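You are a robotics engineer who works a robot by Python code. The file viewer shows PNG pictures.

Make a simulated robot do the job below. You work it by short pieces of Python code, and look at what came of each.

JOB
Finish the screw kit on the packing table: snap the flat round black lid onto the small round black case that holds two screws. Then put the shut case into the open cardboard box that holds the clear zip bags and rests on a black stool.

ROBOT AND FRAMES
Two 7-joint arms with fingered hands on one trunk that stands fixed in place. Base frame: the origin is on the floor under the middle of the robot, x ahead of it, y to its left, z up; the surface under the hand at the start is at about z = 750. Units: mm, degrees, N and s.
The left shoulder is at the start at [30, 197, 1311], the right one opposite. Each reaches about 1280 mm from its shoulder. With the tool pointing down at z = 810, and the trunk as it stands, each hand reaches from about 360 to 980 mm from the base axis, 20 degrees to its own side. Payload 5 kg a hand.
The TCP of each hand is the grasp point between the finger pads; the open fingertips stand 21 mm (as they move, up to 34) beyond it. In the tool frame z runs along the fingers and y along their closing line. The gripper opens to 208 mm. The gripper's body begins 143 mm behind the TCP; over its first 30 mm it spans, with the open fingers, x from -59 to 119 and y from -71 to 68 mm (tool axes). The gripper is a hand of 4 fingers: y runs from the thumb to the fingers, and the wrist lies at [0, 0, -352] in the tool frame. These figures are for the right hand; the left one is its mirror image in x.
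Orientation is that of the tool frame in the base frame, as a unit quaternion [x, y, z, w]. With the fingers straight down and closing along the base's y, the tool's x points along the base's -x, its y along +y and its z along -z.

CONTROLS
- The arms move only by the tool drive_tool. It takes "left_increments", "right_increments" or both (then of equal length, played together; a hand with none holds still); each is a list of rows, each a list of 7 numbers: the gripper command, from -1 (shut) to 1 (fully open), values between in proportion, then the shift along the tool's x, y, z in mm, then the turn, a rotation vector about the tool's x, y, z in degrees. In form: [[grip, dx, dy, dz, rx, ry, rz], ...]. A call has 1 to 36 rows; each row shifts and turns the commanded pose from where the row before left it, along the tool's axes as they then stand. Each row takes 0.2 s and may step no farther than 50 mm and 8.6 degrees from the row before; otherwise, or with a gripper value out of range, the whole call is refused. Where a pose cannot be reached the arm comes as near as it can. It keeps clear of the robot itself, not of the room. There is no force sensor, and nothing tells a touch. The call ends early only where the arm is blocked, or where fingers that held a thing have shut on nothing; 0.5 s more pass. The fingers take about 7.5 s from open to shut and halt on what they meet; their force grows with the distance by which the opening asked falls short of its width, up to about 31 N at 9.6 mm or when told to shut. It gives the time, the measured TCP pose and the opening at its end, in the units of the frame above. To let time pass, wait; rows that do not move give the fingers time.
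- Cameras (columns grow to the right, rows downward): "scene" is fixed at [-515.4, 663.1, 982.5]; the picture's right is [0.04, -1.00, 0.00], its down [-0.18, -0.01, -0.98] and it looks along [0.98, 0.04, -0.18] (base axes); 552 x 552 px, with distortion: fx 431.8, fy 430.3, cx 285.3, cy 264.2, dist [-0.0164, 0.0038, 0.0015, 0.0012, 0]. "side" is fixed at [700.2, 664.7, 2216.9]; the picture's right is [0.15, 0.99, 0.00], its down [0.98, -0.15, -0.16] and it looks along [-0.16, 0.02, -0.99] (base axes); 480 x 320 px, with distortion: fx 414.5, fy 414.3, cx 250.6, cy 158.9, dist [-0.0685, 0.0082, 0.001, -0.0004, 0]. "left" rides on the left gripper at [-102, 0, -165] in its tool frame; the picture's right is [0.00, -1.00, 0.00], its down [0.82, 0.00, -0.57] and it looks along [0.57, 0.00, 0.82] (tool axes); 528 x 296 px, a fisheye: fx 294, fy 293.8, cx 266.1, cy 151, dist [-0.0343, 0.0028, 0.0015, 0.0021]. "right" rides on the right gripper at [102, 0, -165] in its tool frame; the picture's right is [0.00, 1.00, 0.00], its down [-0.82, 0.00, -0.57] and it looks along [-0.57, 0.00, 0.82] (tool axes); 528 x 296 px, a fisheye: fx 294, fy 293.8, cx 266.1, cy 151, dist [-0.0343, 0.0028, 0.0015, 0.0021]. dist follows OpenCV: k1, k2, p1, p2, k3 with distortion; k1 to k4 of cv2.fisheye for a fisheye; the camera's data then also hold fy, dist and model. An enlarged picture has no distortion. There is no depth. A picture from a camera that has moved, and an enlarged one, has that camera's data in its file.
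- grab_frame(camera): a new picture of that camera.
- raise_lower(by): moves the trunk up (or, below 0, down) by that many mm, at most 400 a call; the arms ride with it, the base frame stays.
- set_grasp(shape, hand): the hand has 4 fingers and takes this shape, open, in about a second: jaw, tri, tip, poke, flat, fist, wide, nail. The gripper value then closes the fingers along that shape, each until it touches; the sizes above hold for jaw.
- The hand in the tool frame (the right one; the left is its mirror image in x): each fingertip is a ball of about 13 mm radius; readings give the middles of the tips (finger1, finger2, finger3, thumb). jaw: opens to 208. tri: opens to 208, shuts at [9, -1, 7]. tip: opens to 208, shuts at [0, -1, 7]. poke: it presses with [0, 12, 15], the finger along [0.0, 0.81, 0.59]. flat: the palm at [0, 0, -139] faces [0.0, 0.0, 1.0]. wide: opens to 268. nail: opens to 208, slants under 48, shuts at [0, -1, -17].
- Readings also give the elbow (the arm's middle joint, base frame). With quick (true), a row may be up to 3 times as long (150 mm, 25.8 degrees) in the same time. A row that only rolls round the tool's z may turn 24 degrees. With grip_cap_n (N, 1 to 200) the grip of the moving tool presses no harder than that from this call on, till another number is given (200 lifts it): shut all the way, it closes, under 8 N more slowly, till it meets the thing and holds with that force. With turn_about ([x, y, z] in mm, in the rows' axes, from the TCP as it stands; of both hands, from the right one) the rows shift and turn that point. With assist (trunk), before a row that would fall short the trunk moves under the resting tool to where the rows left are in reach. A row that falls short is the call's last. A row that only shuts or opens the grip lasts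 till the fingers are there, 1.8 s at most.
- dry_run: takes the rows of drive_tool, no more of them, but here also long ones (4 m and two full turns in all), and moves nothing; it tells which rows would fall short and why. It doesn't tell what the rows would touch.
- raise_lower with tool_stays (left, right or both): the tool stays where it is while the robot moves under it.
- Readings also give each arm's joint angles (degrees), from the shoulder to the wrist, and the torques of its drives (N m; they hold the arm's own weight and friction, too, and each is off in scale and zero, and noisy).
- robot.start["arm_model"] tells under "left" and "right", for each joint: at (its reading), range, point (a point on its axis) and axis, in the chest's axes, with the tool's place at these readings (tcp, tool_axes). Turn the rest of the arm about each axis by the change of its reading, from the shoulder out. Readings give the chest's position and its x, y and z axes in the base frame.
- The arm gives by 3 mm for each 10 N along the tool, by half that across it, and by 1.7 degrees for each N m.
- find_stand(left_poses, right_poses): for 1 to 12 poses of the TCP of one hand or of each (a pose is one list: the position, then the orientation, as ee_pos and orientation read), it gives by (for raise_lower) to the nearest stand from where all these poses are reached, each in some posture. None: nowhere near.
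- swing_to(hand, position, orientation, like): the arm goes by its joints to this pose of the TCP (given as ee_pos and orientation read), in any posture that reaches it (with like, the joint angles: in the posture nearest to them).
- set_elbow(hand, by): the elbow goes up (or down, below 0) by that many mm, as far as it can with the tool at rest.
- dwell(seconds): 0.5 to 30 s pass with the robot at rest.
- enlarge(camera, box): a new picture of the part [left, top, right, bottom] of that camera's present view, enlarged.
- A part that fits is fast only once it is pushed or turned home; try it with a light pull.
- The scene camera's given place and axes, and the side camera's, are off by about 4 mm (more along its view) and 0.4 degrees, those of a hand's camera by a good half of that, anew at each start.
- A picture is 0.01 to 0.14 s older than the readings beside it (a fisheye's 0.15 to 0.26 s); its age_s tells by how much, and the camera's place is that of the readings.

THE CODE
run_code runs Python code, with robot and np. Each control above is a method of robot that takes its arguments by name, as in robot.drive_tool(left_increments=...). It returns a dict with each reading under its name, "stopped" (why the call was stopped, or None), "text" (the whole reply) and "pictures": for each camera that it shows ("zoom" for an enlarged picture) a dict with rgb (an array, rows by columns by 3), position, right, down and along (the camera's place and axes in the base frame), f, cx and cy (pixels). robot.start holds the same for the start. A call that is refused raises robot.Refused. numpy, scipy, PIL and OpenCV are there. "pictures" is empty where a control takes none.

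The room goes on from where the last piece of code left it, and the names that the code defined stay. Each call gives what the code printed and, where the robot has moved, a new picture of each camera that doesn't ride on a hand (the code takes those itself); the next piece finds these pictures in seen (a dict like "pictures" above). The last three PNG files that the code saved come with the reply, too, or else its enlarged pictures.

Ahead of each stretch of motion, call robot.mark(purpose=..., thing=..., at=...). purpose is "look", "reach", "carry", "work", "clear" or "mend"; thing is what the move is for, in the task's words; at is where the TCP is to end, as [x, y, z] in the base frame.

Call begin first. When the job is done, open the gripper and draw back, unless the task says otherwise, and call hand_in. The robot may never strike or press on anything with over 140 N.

Request:
begin()

```text
The code runs in /workdir/runs/start0.
clock: 0.0
left_ee_pos: [537.2, 709.1, 989.9]
left_orientation: [0.0, 1.0, 0.0, 0.0]
left_width: 208.0
left_shape: jaw
left_fingertips: [[-36.8, 117.4, 7.6], [-0.3, 117.3, 8.0], [37.3, 117.5, 7.8], [-0.1, -120.0, 5.7]]
left_joint angles: [30.4, 31.6, -17.9, 89.0, -6.6, 46.3, 49.3]
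left_joint torques: [-10.17, -46.58, 2.84, -17.37, -0.06, -0.34, 0.62]
left_elbow: [267.9, 476.3, 1619.9]
right_ee_pos: [727.1, 107.2, 1017.9]
right_orientation: [0.0, 1.0, -0.001, 0.0]
right_width: 207.9
right_shape: jaw
right_fingertips: [[37.0, 115.9, 9.7], [-0.7, 116.0, 9.6], [-37.0, 116.1, 8.9], [0.7, -119.3, 6.8]]
right_joint angles: [-14.2, 55.6, 15.6, 80.9, -37.0, 59.1, -42.5]
right_joint torques: [-13.43, -61.55, 14.39, -23.94, -0.09, -0.67, 0.35]
right_elbow: [433.2, -170.8, 1572.0]
trunk travel left (down, up): [-164.0, 326.0]
chest position: [5.2, 4.4, 1309.1]
chest axes: [[1.0, -0.0002, -0.004], [0.0002, 1.0, -0.0027], [0.004, 0.0027, 1.0]]
at 0 s; pictures: scene, side
```

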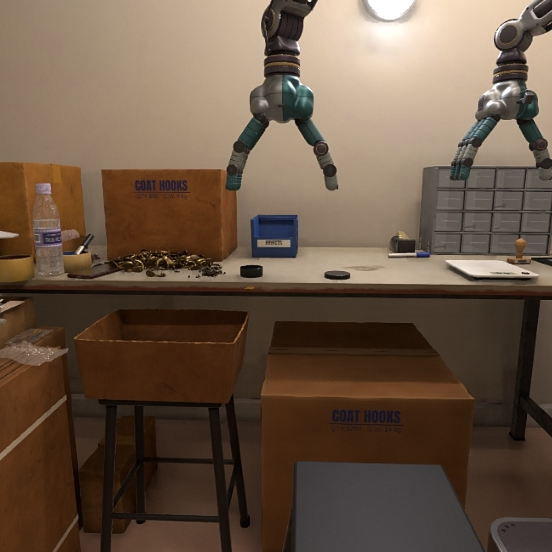

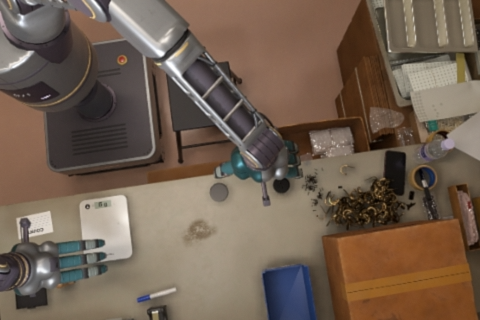

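```python
import numpy as np, cv2
from PIL import Image
print(robot.start.keys())
print(robot.start['arm_model'])
for k,v in robot.start['pictures'].items():
    print(k,{a:b for a,b in v.items() if a!='rgb'})
def save(p,name,scale=1):
    im=Image.fromarray(p['rgb'])
    if scale!=1: im=im.resize((int(im.width*scale),int(im.height*scale)),Image.LANCZOS)
    im.save(name)
z1=robot.enlarge(camera='scene',box=[225,220,365,320])
print(z1['text'])
z1=z1['pictures']['zoom']
z2=robot.enlarge(camera='side',box=[195,150,315,230])['pictures']['zoom']
l0=robot.grab_frame(camera='left')
print(l0['text'])
l0=l0['pictures']['left']
print({a:b for a,b in l0.items() if a!='rgb'})
print({a:b for a,b in z1.items() if a!='rgb'},z1['rgb'].shape)
save(z1,'a.png');save(z2,'b.png');save(l0,'c.png',2)
```

```text
dict_keys(['stopped', 'text', 'clock', 'left_ee_pos', 'left_orientation', 'left_width', 'left_shape', 'left_fingertips', 'left_joint angles', 'left_joint torques', 'left_elbow', 'right_ee_pos', 'right_orientation', 'right_width', 'right_shape', 'right_fingertips', 'right_joint angles', 'right_joint torques', 'right_elbow', 'trunk travel left (down, up)', 'chest position', 'chest axes', 'pictures', 'arm_model'])
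{'left': {'at': [30.43, 31.55, -17.92, 89.04, -6.58, 46.34, 49.26], 'range': [[-129.0, 129.0], [-84.0, 118.0], [-147.0, 147.0], [2.0, 147.0], [-164.0, 164.0], [-115.0, 115.0], [-172.0, 172.0]], 'point': [[25.4, 132.8, -165.0], [24.7, 193.4, 2.3], [89.0, 270.8, 104.7], [262.7, 471.5, 313.4], [359.8, 561.5, 248.0], [526.1, 704.2, 42.6], [526.6, 704.5, -27.4]], 'axis': [[-0.0038, 0.3404, 0.9403], [-0.5053, 0.8107, -0.2956], [-0.4483, -0.5393, -0.7129], [-0.7077, 0.7014, -0.0856], [-0.5536, -0.4751, 0.684], [-0.6527, 0.7576, -0.002], [-0.008, -0.0042, 1.0]], 'slides': [False, False, False, False, False, False, False], 'tcp': [528.9, 705.7, -309.6], 'tool_axes': [[-1.0, -0.0001, -0.008], [-0.0001, 1.0, 0.0042], [0.008, 0.0042, -1.0]]}, 'right': {'at': [-14.21, 55.65, 15.57, 80.94, -36.99, 59.1, -42.45], 'range': [[-129.0, 129.0], [-84.0, 118.0], [-147.0, 147.0], [2.0, 147.0], [-164.0, 164.0], [-115.0, 115.0], [-172.0, 172.0]], 'point': [[25.4, -138.9, -165.7], [24.7, -200.4, 1.3], [139.2, -201.0, 87.8], [426.4, -174.9, 263.4], [539.6, -89.7, 221.7], [714.8, 101.1, 69.7], [715.4, 101.3, -0.3]], 'axis': [[0.0038, 0.3454, -0.9385], [-0.2467, 0.9098, 0.3338], [0.7979, -0.0048, 0.6028], [-0.3853, 0.765, 0.5161], [0.5834, 0.6352, -0.5061], [-0.7379, 0.6749, -0.0036], [0.0085, 0.004, -1.0]], 'slides': [False, False, False, False, False, False, False], 'tcp': [717.8, 102.5, -282.4], 'tool_axes': [[-1.0, -0.0001, -0.0085], [-0.0002, 1.0, 0.004], [0.0085, 0.004, -1.0]]}}
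scene {'position': array([-515.4,  663.1,  982.5]), 'right': array([ 0.0401, -0.9992,  0.    ]), 'down': array([-0.177 , -0.0071, -0.9842]), 'along': array([ 0.9834,  0.0394, -0.1771]), 'f': 431.8, 'cx': 285.3, 'cy': 264.2, 'fy': 430.3, 'dist': array([-0.0164,  0.0038,  0.0015,  0.0012,  0.    ]), 'model': 'radial', 'age_s': 0.1}
right {'position': array([ 624.2,  108.3, 1182.9]), 'right': array([ 0.0037,  1.    , -0.0021]), 'down': array([ 0.82  , -0.0019,  0.5724]), 'along': array([ 0.5724, -0.0038, -0.82  ]), 'f': 294.0, 'cx': 266.1, 'cy': 151.0, 'fy': 293.8, 'dist': array([-0.0343,  0.0028,  0.0015,  0.0021]), 'model': 'fisheye', 'age_s': 0.157}
left {'position': array([ 638.2,  711.6, 1156.1]), 'right': array([ 0.0047, -1.    ,  0.0016]), 'down': array([-0.8206, -0.0029,  0.5715]), 'along': array([-0.5715, -0.004 , -0.8206]), 'f': 294.0, 'cx': 266.1, 'cy': 151.0, 'fy': 293.8, 'dist': array([-0.0343,  0.0028,  0.0015,  0.0021]), 'model': 'fisheye', 'age_s': 0.219}
side {'position': array([ 700.2,  664.7, 2216.9]), 'right': array([0.1522, 0.9884, 0.    ]), 'down': array([ 0.9755, -0.1502, -0.1608]), 'along': array([-0.1589,  0.0245, -0.987 ]), 'f': 414.5, 'cx': 250.6, 'cy': 158.9, 'fy': 414.3, 'dist': array([-0.0685,  0.0082,  0.001 , -0.0004,  0.    ]), 'model': 'radial', 'age_s': 0.069}
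3.94 times; it has an f, cx and cy of its own
taken
{'position': array([ 638.2,  711.6, 1156.1]), 'right': array([ 0.0047, -1.    ,  0.0016]), 'down': array([-0.8206, -0.0029,  0.5715]), 'along': array([-0.5715, -0.004 , -0.8206]), 'f': 294.0, 'cx': 266.1, 'cy': 151.0, 'fy': 293.8, 'dist': array([-0.0343,  0.0028,  0.0015,  0.0021]), 'model': 'fisheye', 'age_s': 0.219}
{'position': array([-515.4,  663.1,  982.5]), 'right': array([ 0.0401, -0.9992,  0.    ]), 'down': array([-0.177 , -0.0071, -0.9842]), 'along': array([ 0.9834,  0.0394, -0.1771]), 'f': 1700.9, 'cx': 237.8, 'cy': 253.0, 'age_s': 0.1} (552, 552, 3)
at 0 s; pictures: a.png, b.png, c.png
```

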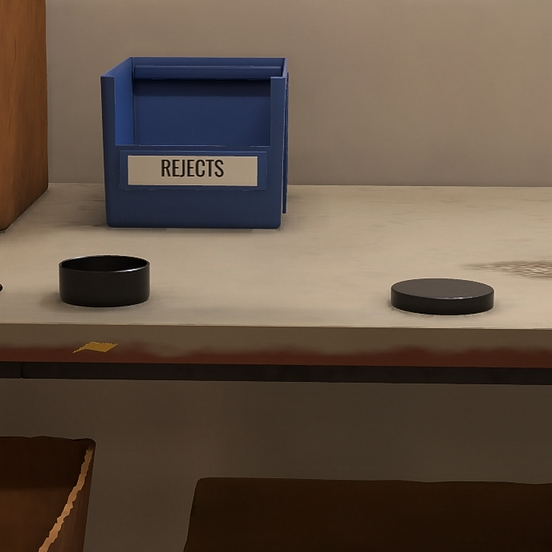

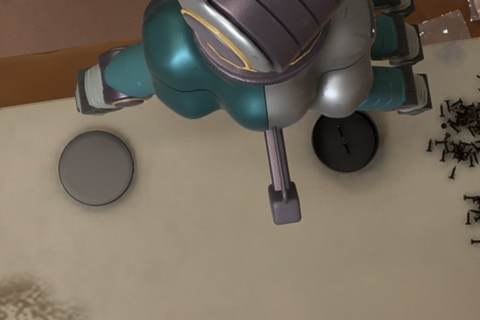

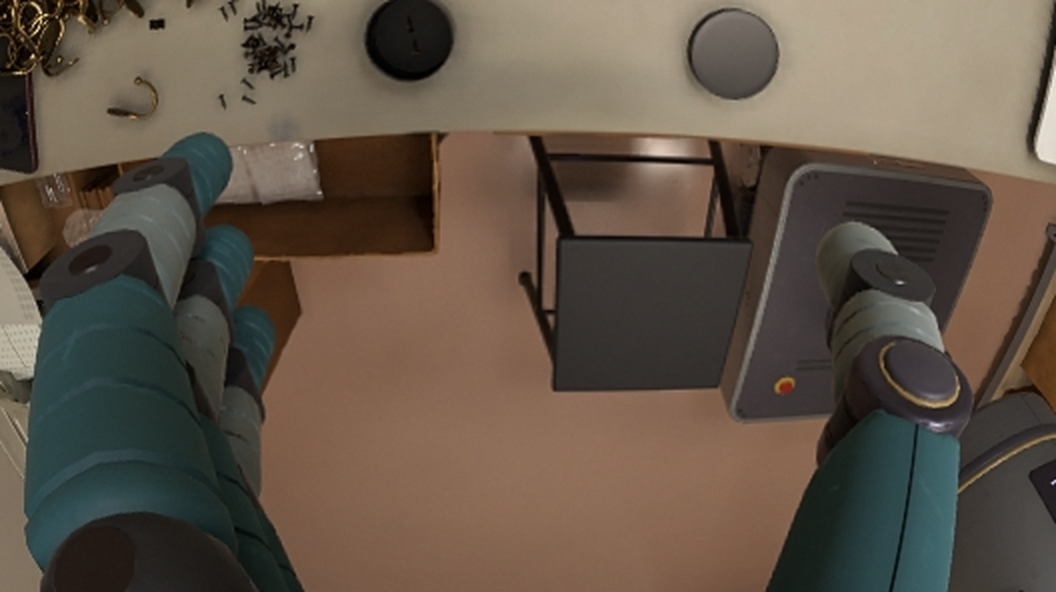

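```python
def Z(cam,box):
    r=robot.enlarge(camera=cam,box=box); return r['pictures']['zoom']
sc_case=Z('scene',[228,248,274,294]); sc_lid=Z('scene',[314,252,360,298])
sd_case=Z('side',[251,165,311,205]); sd_lid=Z('side',[189,172,249,212])
lf_case=Z('left',[160,0,250,50]); lf_lid=Z('left',[320,0,415,54])
for p in (sc_case,sc_lid,sd_case,sd_lid,lf_case,lf_lid): print({a:b for a,b in p.items() if a!='rgb'},p['rgb'].shape)
Image.fromarray(np.hstack([sc_case['rgb'],sc_lid['rgb']])).save('a.png')
Image.fromarray(np.hstack([sd_case['rgb'],sd_lid['rgb']])).save('b.png')
Image.fromarray(np.hstack([lf_case['rgb'],lf_lid['rgb']])).save('c.png')
```

```text
{'position': array([-515.4,  663.1,  982.5]), 'right': array([ 0.0401, -0.9992,  0.    ]), 'down': array([-0.177 , -0.0071, -0.9842]), 'along': array([ 0.9834,  0.0394, -0.1771]), 'f': 5155.8, 'cx': 685.3, 'cy': 194.5, 'age_s': 0.1} (552, 552, 3)
{'position': array([-515.4,  663.1,  982.5]), 'right': array([ 0.0401, -0.9992,  0.    ]), 'down': array([-0.177 , -0.0071, -0.9842]), 'along': array([ 0.9834,  0.0394, -0.1771]), 'f': 5165.4, 'cx': -342.5, 'cy': 146.8, 'age_s': 0.1} (552, 552, 3)
{'position': array([ 700.2,  664.7, 2216.9]), 'right': array([0.1522, 0.9884, 0.    ]), 'down': array([ 0.9755, -0.1502, -0.1608]), 'along': array([-0.1589,  0.0245, -0.987 ]), 'f': 3302.5, 'cx': -3.1, 'cy': -48.5, 'age_s': 0.069} (320, 480, 3)
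{'position': array([ 700.2,  664.7, 2216.9]), 'right': array([0.1522, 0.9884, 0.    ]), 'down': array([ 0.9755, -0.1502, -0.1608]), 'along': array([-0.1589,  0.0245, -0.987 ]), 'f': 3302.5, 'cx': 492.1, 'cy': -104.5, 'age_s': 0.069} (320, 480, 3)
{'position': array([ 638.2,  711.6, 1156.1]), 'right': array([ 0.0047, -1.    ,  0.0016]), 'down': array([-0.8206, -0.0029,  0.5715]), 'along': array([-0.5715, -0.004 , -0.8206]), 'f': 1436.5, 'cx': 610.0, 'cy': 956.6, 'age_s': 0.219} (528, 528, 3)
{'position': array([ 638.2,  711.6, 1156.1]), 'right': array([ 0.0047, -1.    ,  0.0016]), 'down': array([-0.8206, -0.0029,  0.5715]), 'along': array([-0.5715, -0.004 , -0.8206]), 'f': 1200.5, 'cx': -232.6, 'cy': 858.9, 'age_s': 0.219} (528, 528, 3)
at 0 s; pictures: a.png, b.png, c.png
```

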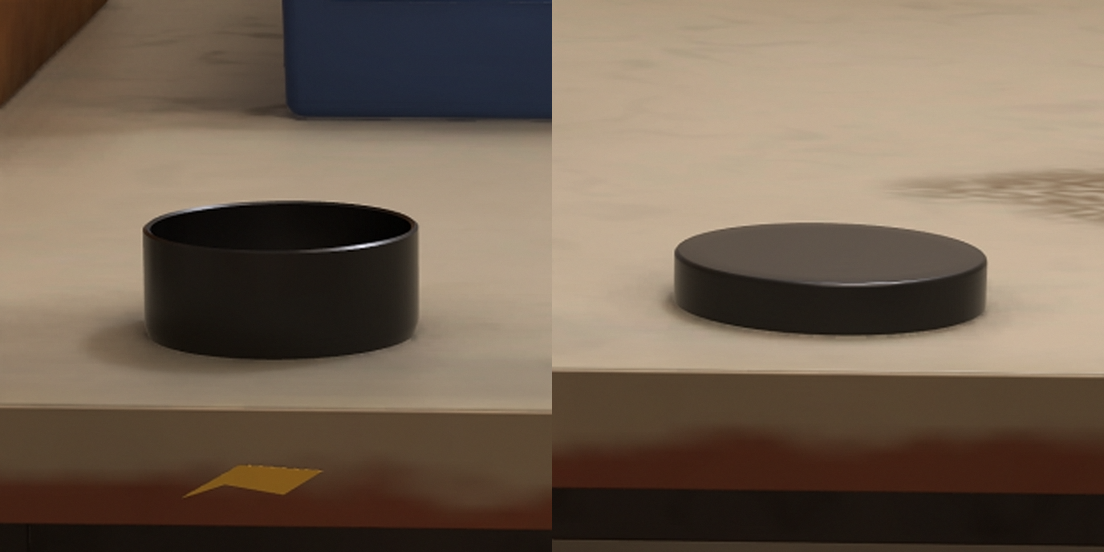

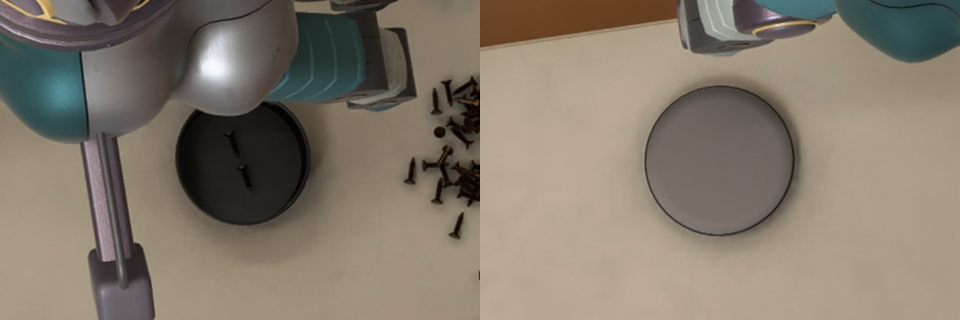

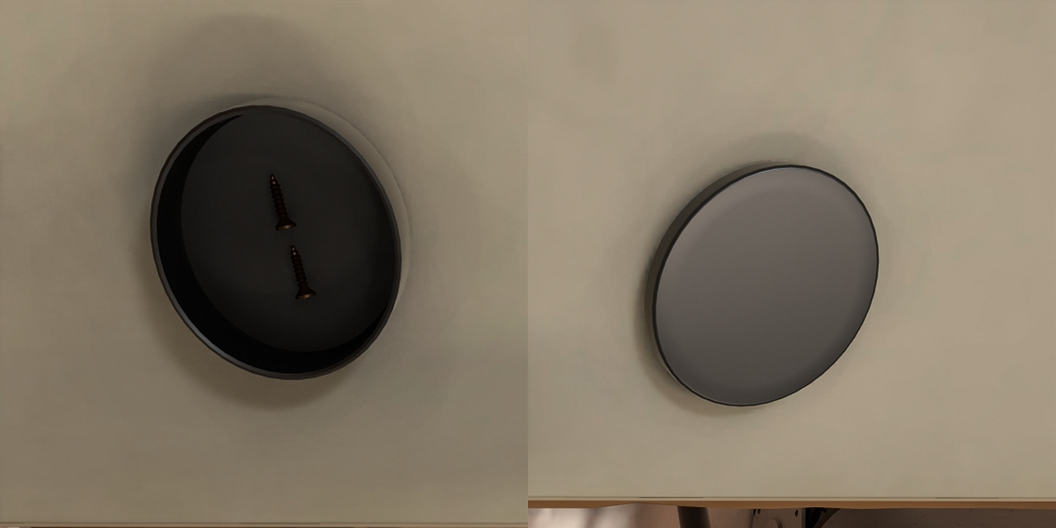

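```python
from scipy.optimize import least_squares
from scipy.spatial.transform import Rotation as Rot
def ray(p,u,v):
    if 'dist' in p and p.get('model')=='fisheye':
        K=np.array([[p['f'],0,p['cx']],[0,p['fy'],p['cy']],[0,0,1.]])
        x,y=cv2.fisheye.undistortPoints(np.array([[[u,v]]],float),K,np.array(p['dist'],float))[0,0]
    elif 'dist' in p:
        K=np.array([[p['f'],0,p['cx']],[0,p['fy'],p['cy']],[0,0,1.]])
        x,y=cv2.undistortPoints(np.array([[[u,v]]],float),K,np.array(p['dist'],float))[0,0]
    else:
        x=(u-p['cx'])/p['f'];y=(v-p['cy'])/p['f']
    d=np.array(p['along'])+x*np.array(p['right'])+y*np.array(p['down'])
    return np.array(p['position'],float),d/np.linalg.norm(d)
def onz(p,u,v,z):
    o,d=ray(p,u,v); return o+d*(z-o[2])/d[2]
def proj(p,P):
    P=np.atleast_2d(P)-p['position']
    c=np.stack([P@p['right'],P@p['down'],P@p['along']],1)
    if 'dist' in p:
        K=np.array([[p['f'],0,p['cx']],[0,p['fy'],p['cy']],[0,0,1.]])
        if p.get('model')=='fisheye':
            return cv2.fisheye.projectPoints(c[None].astype(float),np.zeros(3),np.zeros(3),K,np.array(p['dist'],float))[0][0]
        return cv2.projectPoints(c.astype(float),np.zeros(3),np.zeros(3),K,np.array(p['dist'],float))[0][:,0]
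    return np.stack([p['cx']+p['f']*c[:,0]/c[:,2],p['cy']+p['f']*c[:,1]/c[:,2]],1)
def tri(obs):
    A=np.zeros((3,3));b=np.zeros(3)
    rs=[ray(*o) for o in obs]
    for o,d in rs:
        M=np.eye(3)-np.outer(d,d);A+=M;b+=M@o
    X=np.linalg.solve(A,b)
    return X,[round(float(np.linalg.norm(np.cross(X-o,d))),1) for o,d in rs]
np.set_printoptions(precision=2,suppress=True)
print(tri([(sc_case,281,226),(sd_case,243,160),(lf_case,277,245)]))
print(tri([(sc_lid,831-552,254),(sd_lid,720-480,160),(lf_lid,765-528,287)]))
print(tri([(sc_case,281,226),(lf_case,277,245)]))
print(tri([(sc_lid,831-552,254),(lf_lid,765-528,287)]))
Xc=tri([(sc_case,281,226),(sd_case,243,160),(lf_case,277,245)])[0]
Xl=tri([(sc_lid,831-552,254),(sd_lid,720-480,160),(lf_lid,765-528,287)])[0]
dc=(Xc-sc_case['position'])@sc_case['along'];dl=(Xl-sc_case['position'])@sc_case['along']
print('case d',(419-143)/5155.8*dc,'h',(358-251)/5155.8*dc/0.98)
print('lid d',(987-674)/5165.4*dl,'h',(334-284)/5165.4*dl/0.98)
bx=Z('side',[250,90,400,190]); bx2=Z('scene',[60,270,270,480])
save(bx,'a.png',2);save(bx2,'b.png',1.5)
save(robot.start['pictures']['right'],'c.png',2)
```

```text
(array([578.54, 792.57, 777.34]), [2.1, 2.4, 3.4])
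(array([570.16, 572.58, 765.07]), [1.3, 4.2, 4.5])
(array([580.92, 792.64, 777.02]), [2.3, 2.3])
(array([574.2 , 572.03, 764.42]), [1.5, 1.5])
case d 59.80654742019119 h 23.659052698759453
lid d 66.80541258712763 h 10.889582804187198
at 0 s; pictures: a.png, b.png, c.png
```

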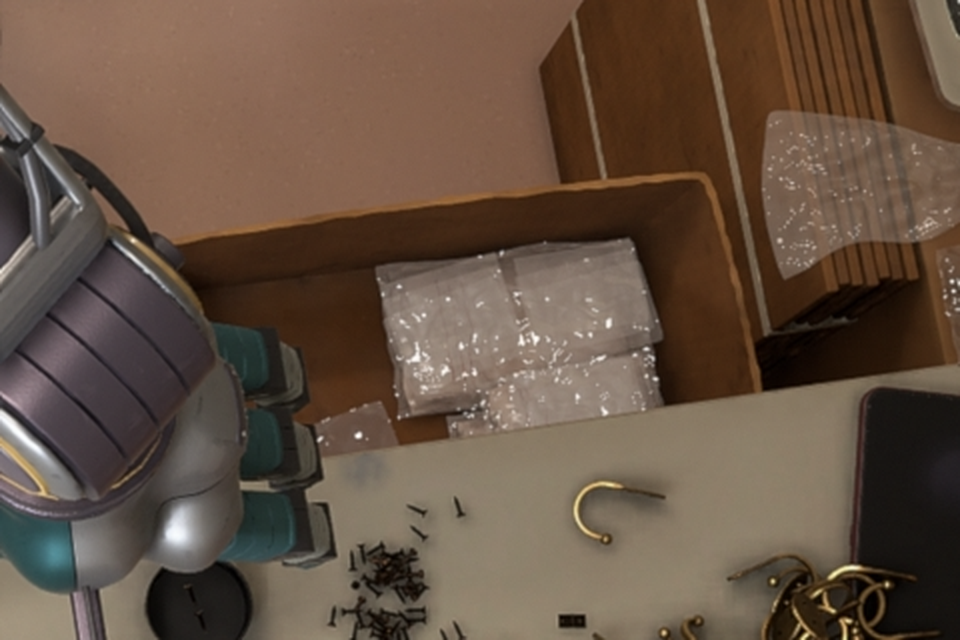

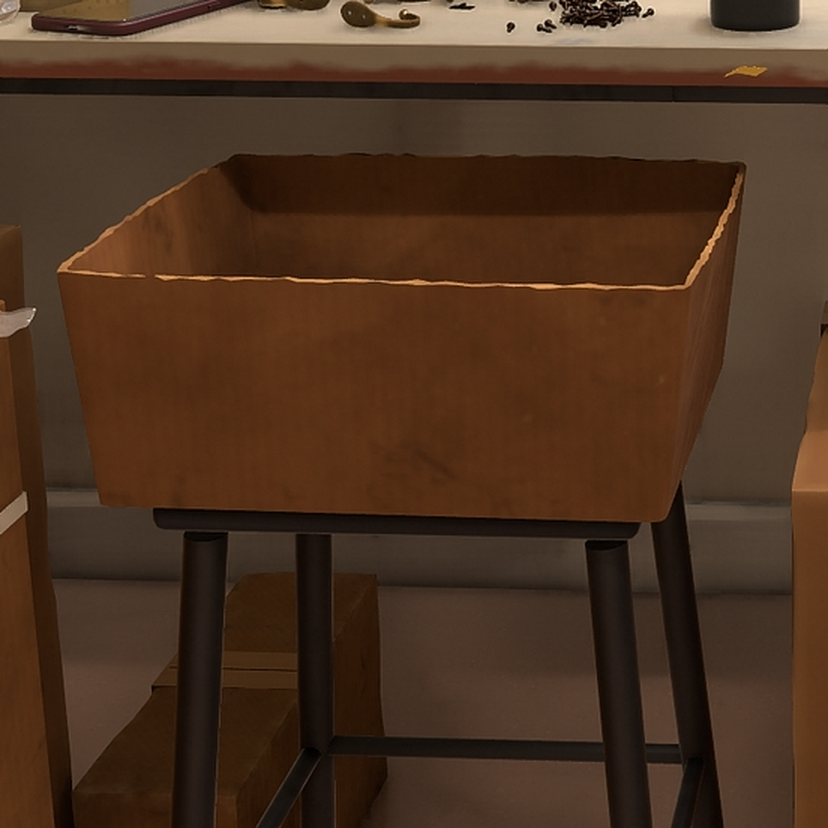

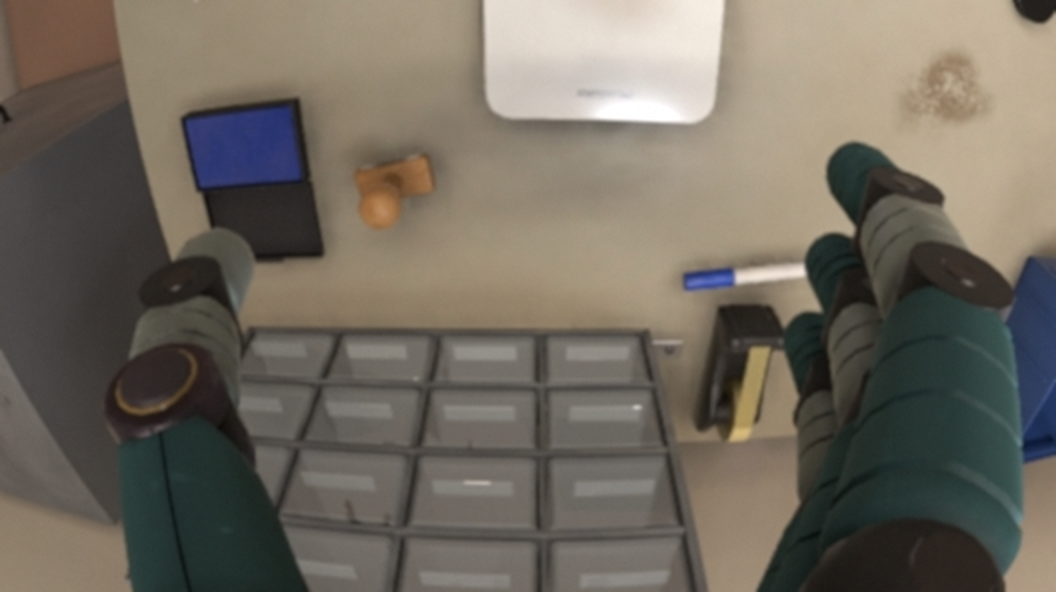

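```python
# box near-left rim corner
A=tri([(bx,708/2,176/2),(bx2,59/1.5,269/1.5)]);print(A)
B=tri([(l0,436/2,252/2),(bx2,688/1.5,288/1.5)]);print(B)
zr=(A[0][2]+B[0][2])/2
print('far corners',onz(bx2,234/1.5,155/1.5,zr),onz(bx2,744/1.5,163/1.5,zr))
print('table edge',onz(bx,330/2,455/2,752),onz(bx,900/2,372/2,752),onz(l0,440/2,132/2,752),onz(l0,800/2,146/2,752))
print('bottom', tri([(l0,432/2,196/2),(bx2,668/1.5,521/1.5)]))
for z in (470,480,490,500):
    print(z,onz(bx2,668/1.5,521/1.5,z),onz(bx2,100/1.5,505/1.5,z),onz(l0,432/2,196/2,z),onz(bx,200/2,288/2,z),onz(bx,375/2,266/2,z),onz(bx,400/2,417/2,z),onz(bx,382/2,402/2,z),onz(bx,318/2,422/2,z))
lb=Z('left',[90,40,240,150]);save(lb,'a.png',2)
h=Z('scene',[210,60,350,200]);save(h,'b.png',1.5)
```

```text
(array([ 352.12, 1154.6 ,  659.69]), [0.4, 0.4])
(array([349.26, 805.33, 655.01]), [0.5, 0.5])
far corners [ 584.68 1156.57  657.35] [579.54 803.82 657.35]
table edge [499.92 882.32 752.  ] [ 502.18 1210.74  752.  ] [505.99 776.8  752.  ] [505.14 502.5  752.  ]
bottom (array([349.58, 824.45, 519.16]), [4.6, 4.6])
470 [439.71 836.25 470.  ] [ 445.6  1195.51  470.  ] [326.51 838.18 470.  ] [334.39 856.48 470.  ] [337.42 977.01 470.  ] [442.95 975.45 470.  ] [430.96 965.23 470.  ] [437.9  920.08 470.  ]
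480 [421.07 832.87 480.  ] [ 426.85 1185.12  480.  ] [331.06 836.34 480.  ] [336.49 855.38 480.  ] [339.5  975.22 480.  ] [444.43 973.67 480.  ] [432.5  963.51 480.  ] [439.4  918.62 480.  ]
490 [402.43 829.49 490.  ] [ 408.1  1174.73  490.  ] [335.6  834.49 490.  ] [338.58 854.28 490.  ] [341.57 973.44 490.  ] [445.9  971.89 490.  ] [434.04 961.79 490.  ] [440.9  917.16 490.  ]
500 [383.8  826.12 500.  ] [ 389.35 1164.35  500.  ] [340.14 832.65 500.  ] [340.68 853.19 500.  ] [343.65 971.65 500.  ] [447.37 970.11 500.  ] [435.58 960.07 500.  ] [442.4 915.7 500. ]
at 0 s; pictures: a.png, b.png
```

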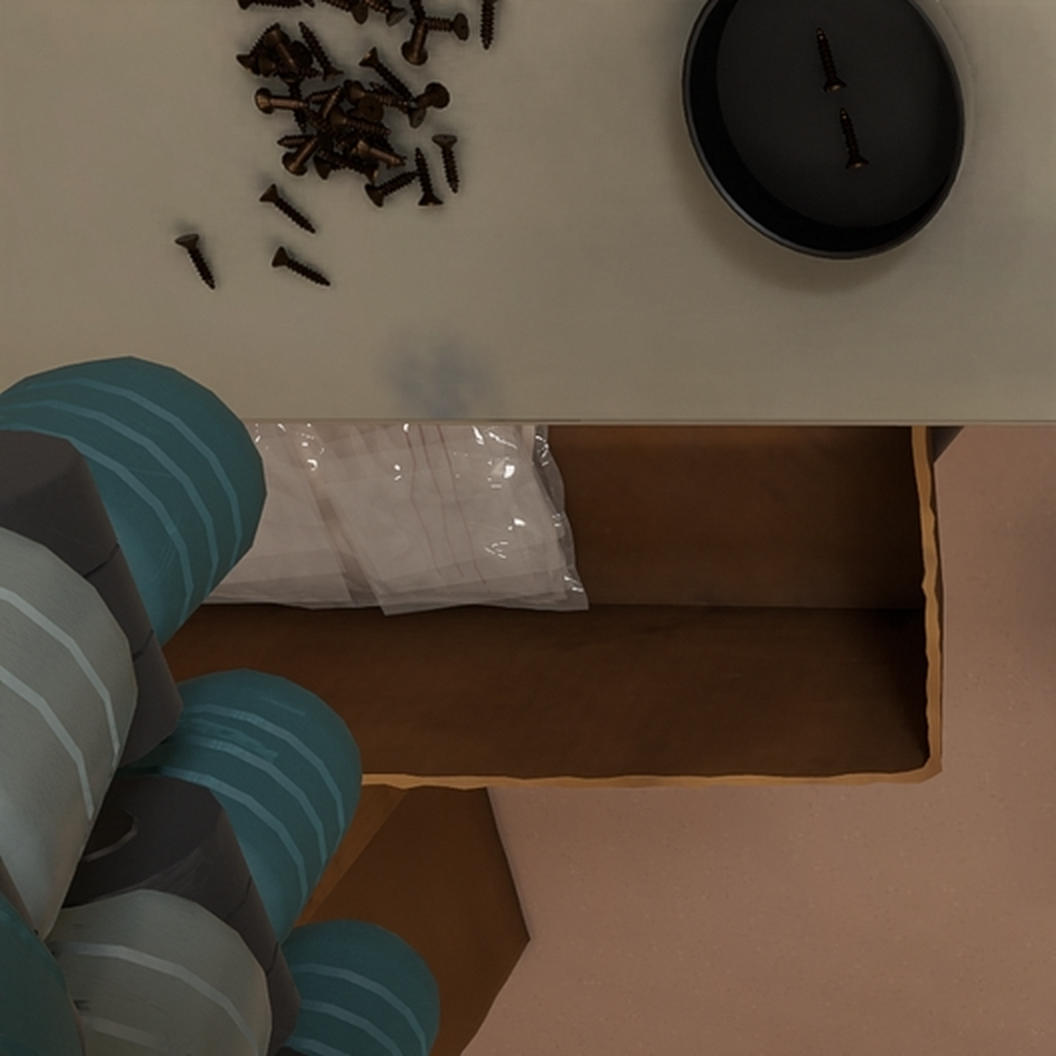

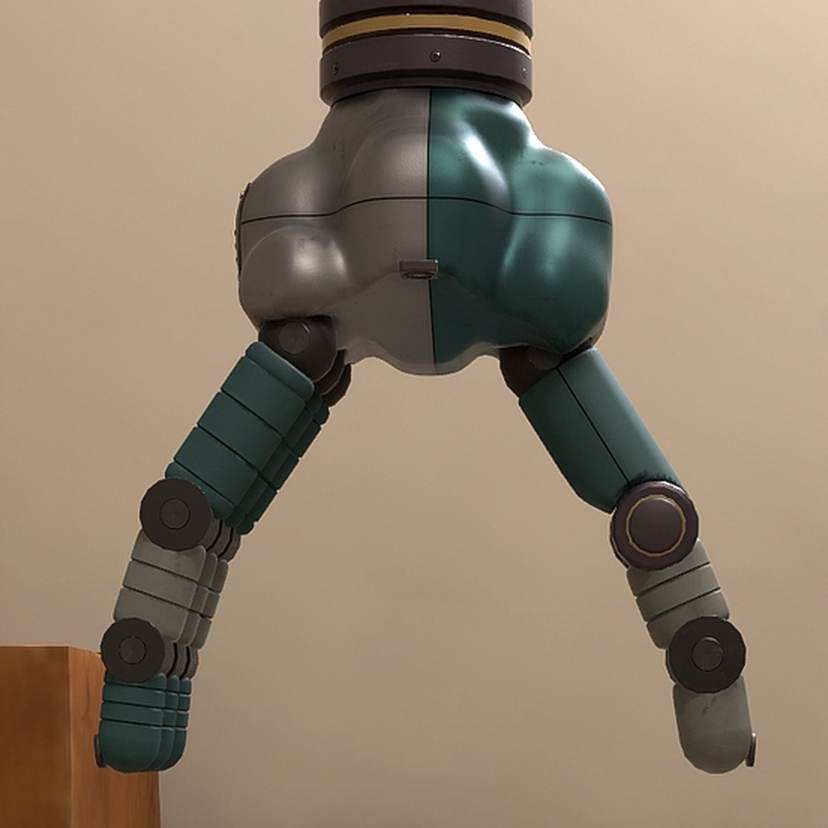

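```python
q=[1,0,0,0]
r=robot.find_stand(left_poses=[[572,572,785]+q,[580,792,830]+q,[580,792,780]+q,[424,905,830]+q,[424,905,545]+q])
print(r['text'])
S=robot.start
def pose(r): return np.array(r['left_ee_pos'],float),Rot.from_quat(r['left_orientation'])
def rows_from(p0,R0,pts):
    rows=[];p,R=np.array(p0,float),R0
    for g,p1,R1 in pts:
        d=R.inv().apply(np.array(p1)-p); rv=(R.inv()*R1).as_rotvec(degrees=True)
        rows.append([float(g),*map(float,d),*map(float,rv)]);p,R=np.array(p1,float),R1
    return rows
R0=Rot.from_quat([0,1,0,0])
def Ryaw(a): return Rot.from_euler('z',a,degrees=True)*R0
p0=np.array(S['left_ee_pos'])
for sgn in (1,-1):
    pts=[(0,p0+(np.array([572,572,850])-p0)*t,Ryaw(sgn*180*t)) for t in (.25,.5,.75,1)]
    pts+=[(0,P,Ryaw(180)) for P in ([572,572,785],[580,792,830],[580,792,780],[424,905,830],[424,905,650],[424,905,545])]
    print(sgn,robot.dry_run(left_increments=rows_from(p0,R0,pts))['text'])
rp=S['pictures']['right']
print('stamp',onz(rp,395/2,175/2,765),'drawers',onz(rp,450/2,330/2,752))
```

```text
by: -100.0
1 left hand would fall short: row 4, 5, 6, 7, 8, 9, 10 (row 4: joint 7 at its end (1 is at the shoulder); short by 10.0 mm and 10.0 degrees; another posture of the arm reaches the last pose; with assist the robot looks for a place from which the rows are in reach)
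left fingertips at the last pose, as now bent (base frame): [[386.0, 789.0, 539.0], [423.0, 789.0, 539.0], [460.0, 789.0, 539.0], [423.0, 1026.0, 541.0]]
-1 every row is in reach
left fingertips at the last pose, as now bent (base frame): [[386.0, 789.0, 539.0], [423.0, 789.0, 539.0], [460.0, 789.0, 539.0], [423.0, 1026.0, 541.0]]
stamp [794.95  -0.05 765.  ] drawers [956.68  29.53 752.  ]
at 0 s; pictures: scene, side
```

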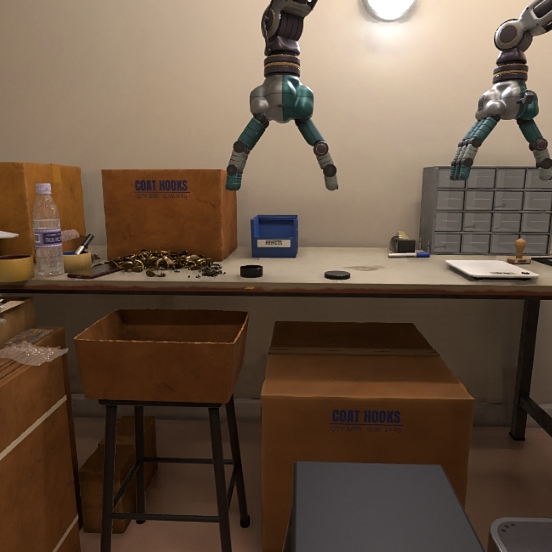

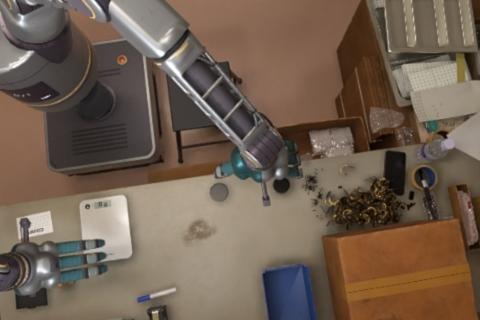

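```python
def G(w): return 2*w/208-1
def prof(n,ramp=3):
    v=np.ones(n)
    for i in range(min(ramp,n//2)):
        v[i]=v[-1-i]=(i+1)/(ramp+1)
    return np.cumsum(v)/v.sum()
cmd_p=p0.copy();cmd_R=R0
log=[]
def go(pts,**kw):
    global cmd_p,cmd_R,last
    r=robot.drive_tool(left_increments=rows_from(cmd_p,cmd_R,pts),**kw)
    cmd_p,cmd_R=np.array(pts[-1][1],float),pts[-1][2]
    last=r;log.append(r)
    print('stopped',r['stopped'],'cmd',cmd_p)
    for k in ('clock','left_ee_pos','left_orientation','left_width','left_fingertips','left_joint angles','left_joint torques','chest position'): print(' ',k,r.get(k))
    return r
tgt=np.array([587,572,830.])
robot.mark(purpose='reach',thing='flat round black lid',at=[587,572,787])
pts=[(G(88),p0+(tgt-p0)*t,Ryaw(-180*t)) for t in prof(25,3)]
r=go(pts)
l1=robot.grab_frame(camera='left')['pictures']['left'];save(l1,'a.png',2)
print({a:b for a,b in l1.items() if a!='rgb'})
s1=Z('scene',[292,205,384,297]);save(s1,'b.png',2)
```

```text
stopped None cmd [587. 572. 830.]
  clock 6.3
  left_ee_pos [584.7, 573.1, 832.0]
  left_orientation [1.0, 0.001, 0.0, 0.002]
  left_width 87.9
  left_fingertips [[-37.5, 56.1, 7.5], [-0.6, 56.0, 8.2], [36.7, 55.9, 7.8], [0.5, -60.1, 5.8]]
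  left_joint angles [47.5, 43.9, 16.7, 96.7, -48.1, 38.0, -88.3]
  left_joint torques [-9.89, -47.75, 12.01, -9.81, 0.15, -0.22, 0.67]
  chest position [5.4, 4.1, 1308.8]
{'position': array([484.5, 573.1, 996.2]), 'right': array([-0.01,  1.  , -0.  ]), 'down': array([0.82, 0.01, 0.57]), 'along': array([ 0.57,  0.  , -0.82]), 'f': 294.0, 'cx': 266.1, 'cy': 151.0, 'fy': 293.8, 'dist': array([-0.03,  0.  ,  0.  ,  0.  ]), 'model': 'fisheye', 'age_s': 0.23}
at 6 s; pictures: scene, side, a.png, b.png
```

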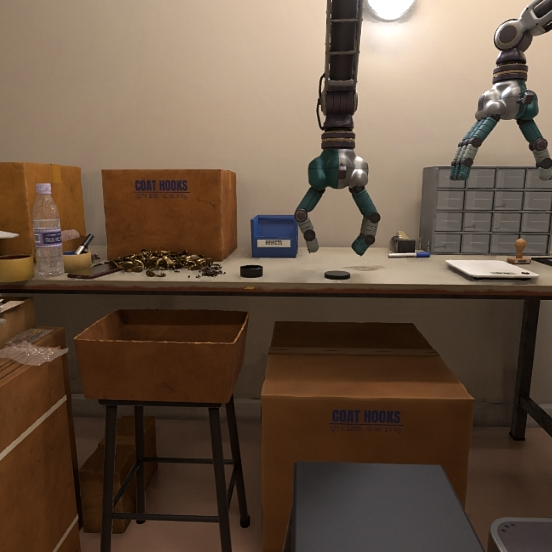

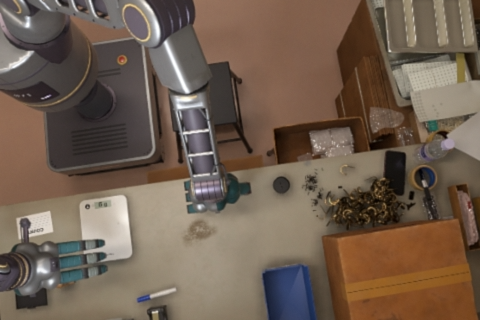

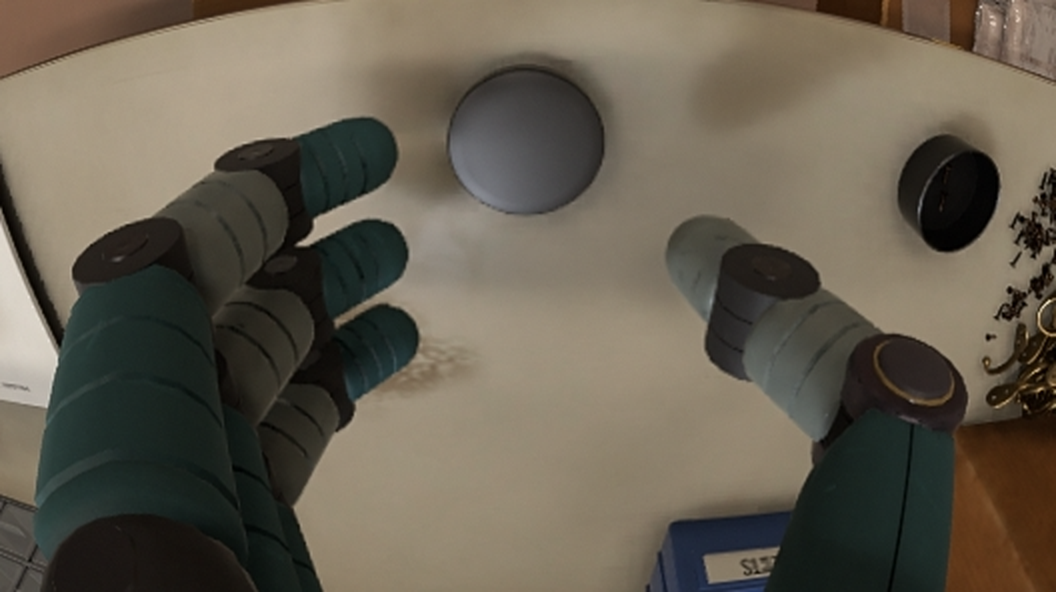

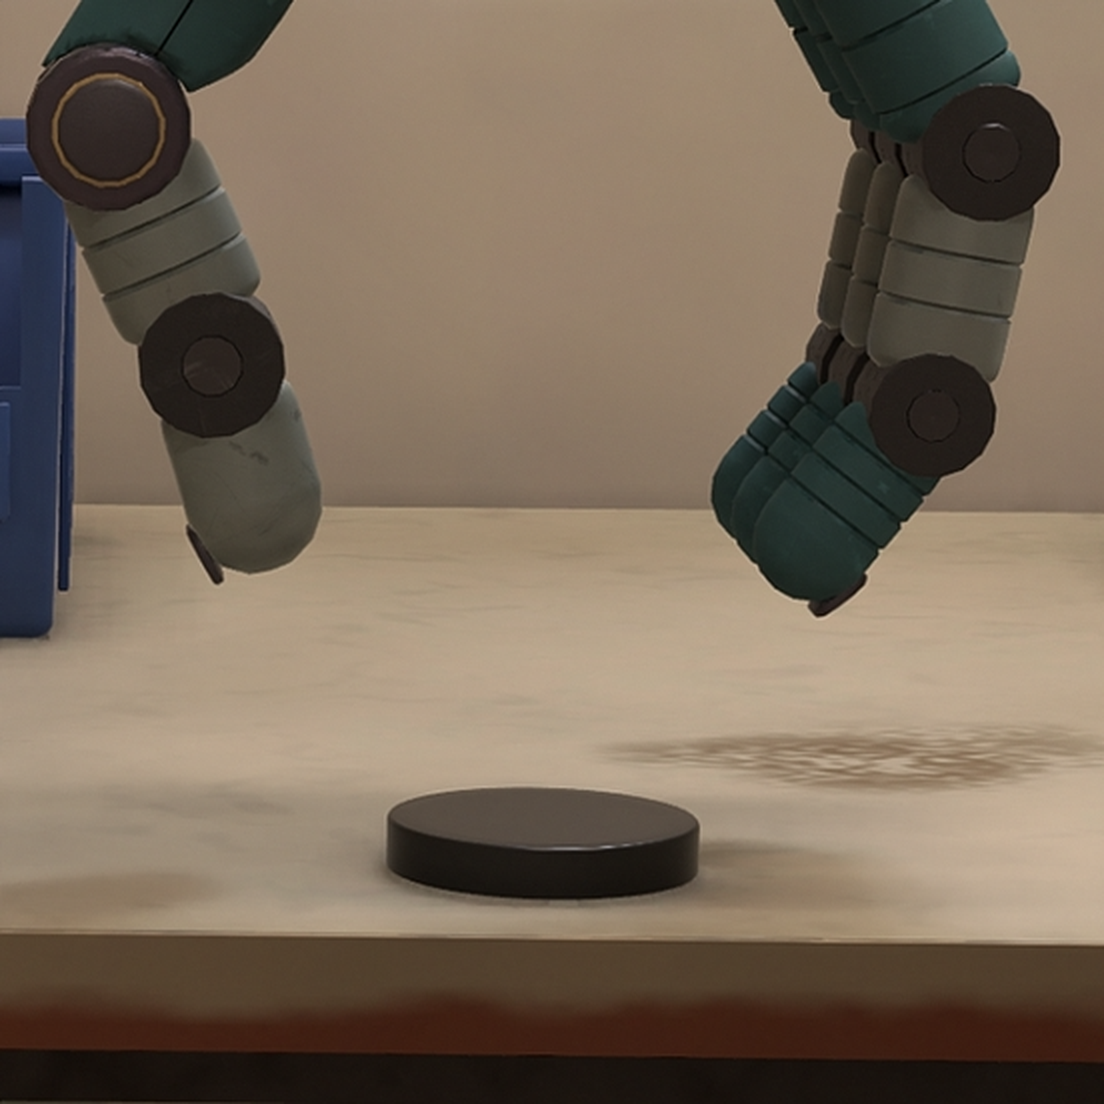

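```python
np.set_printoptions(precision=3,suppress=True)
l1_lid=Z('left',[213,20,313,120]); l1_case=Z('left',[435,58,515,135])
sd_case2=Z('side',[251,165,311,205])
from scipy.ndimage import map_coordinates, gaussian_filter
def circ(c,r,ang,n=None):
    ang=np.asarray(ang)
    P=np.stack([r*np.cos(ang),r*np.sin(ang),0*ang],1)
    if n is not None: P=Rot.from_rotvec([n[0],n[1],0],degrees=True).apply(P)
    return P+np.array(c)
def overlay(p,curves,name=None,scale=2):
    im=cv2.resize(p['rgb'],None,fx=scale,fy=scale,interpolation=cv2.INTER_CUBIC)
    im=(255*(im/255.)**0.6).astype(np.uint8)
    for P,col in curves:
        uv=(proj(p,P)+.5)*scale-.5
        for u,v in uv: cv2.circle(im,(int(round(u)),int(round(v))),1,col,-1)
    if name: Image.fromarray(im).save(name)
    return im
A60=np.linspace(0,2*np.pi,72,endpoint=False)
def tips(r):
    p,R=pose(r); return p+R.apply(np.array(r['left_fingertips']))
def ballc(p,c,r=13):
    d=c-p['position'];d/=np.linalg.norm(d);a=np.cross(d,[0.1,0.2,1]);a/=np.linalg.norm(a);b=np.cross(d,a)
    return c+r*(np.outer(np.cos(A60),a)+np.outer(np.sin(A60),b))
r1=last
ims=[overlay(l1_lid,[(circ([572,572,764],33.4,A60),(255,0,0))],scale=1.5),overlay(l1_case,[(circ([580,792.5,777],30,A60),(255,0,0))],scale=1.5)]
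Image.fromarray(np.hstack(ims)).save('a.png')
overlay(s1,[(ballc(s1,c),(255,0,0)) for c in tips(r1)]+[(circ([572,572,764],33.4,A60),(0,255,0))],'b.png');
overlay(l1,[(ballc(l1,c),(255,0,0)) for c in tips(r1)],'c.png',3);
```

```text
at 6 s; pictures: a.png, b.png, c.png
```

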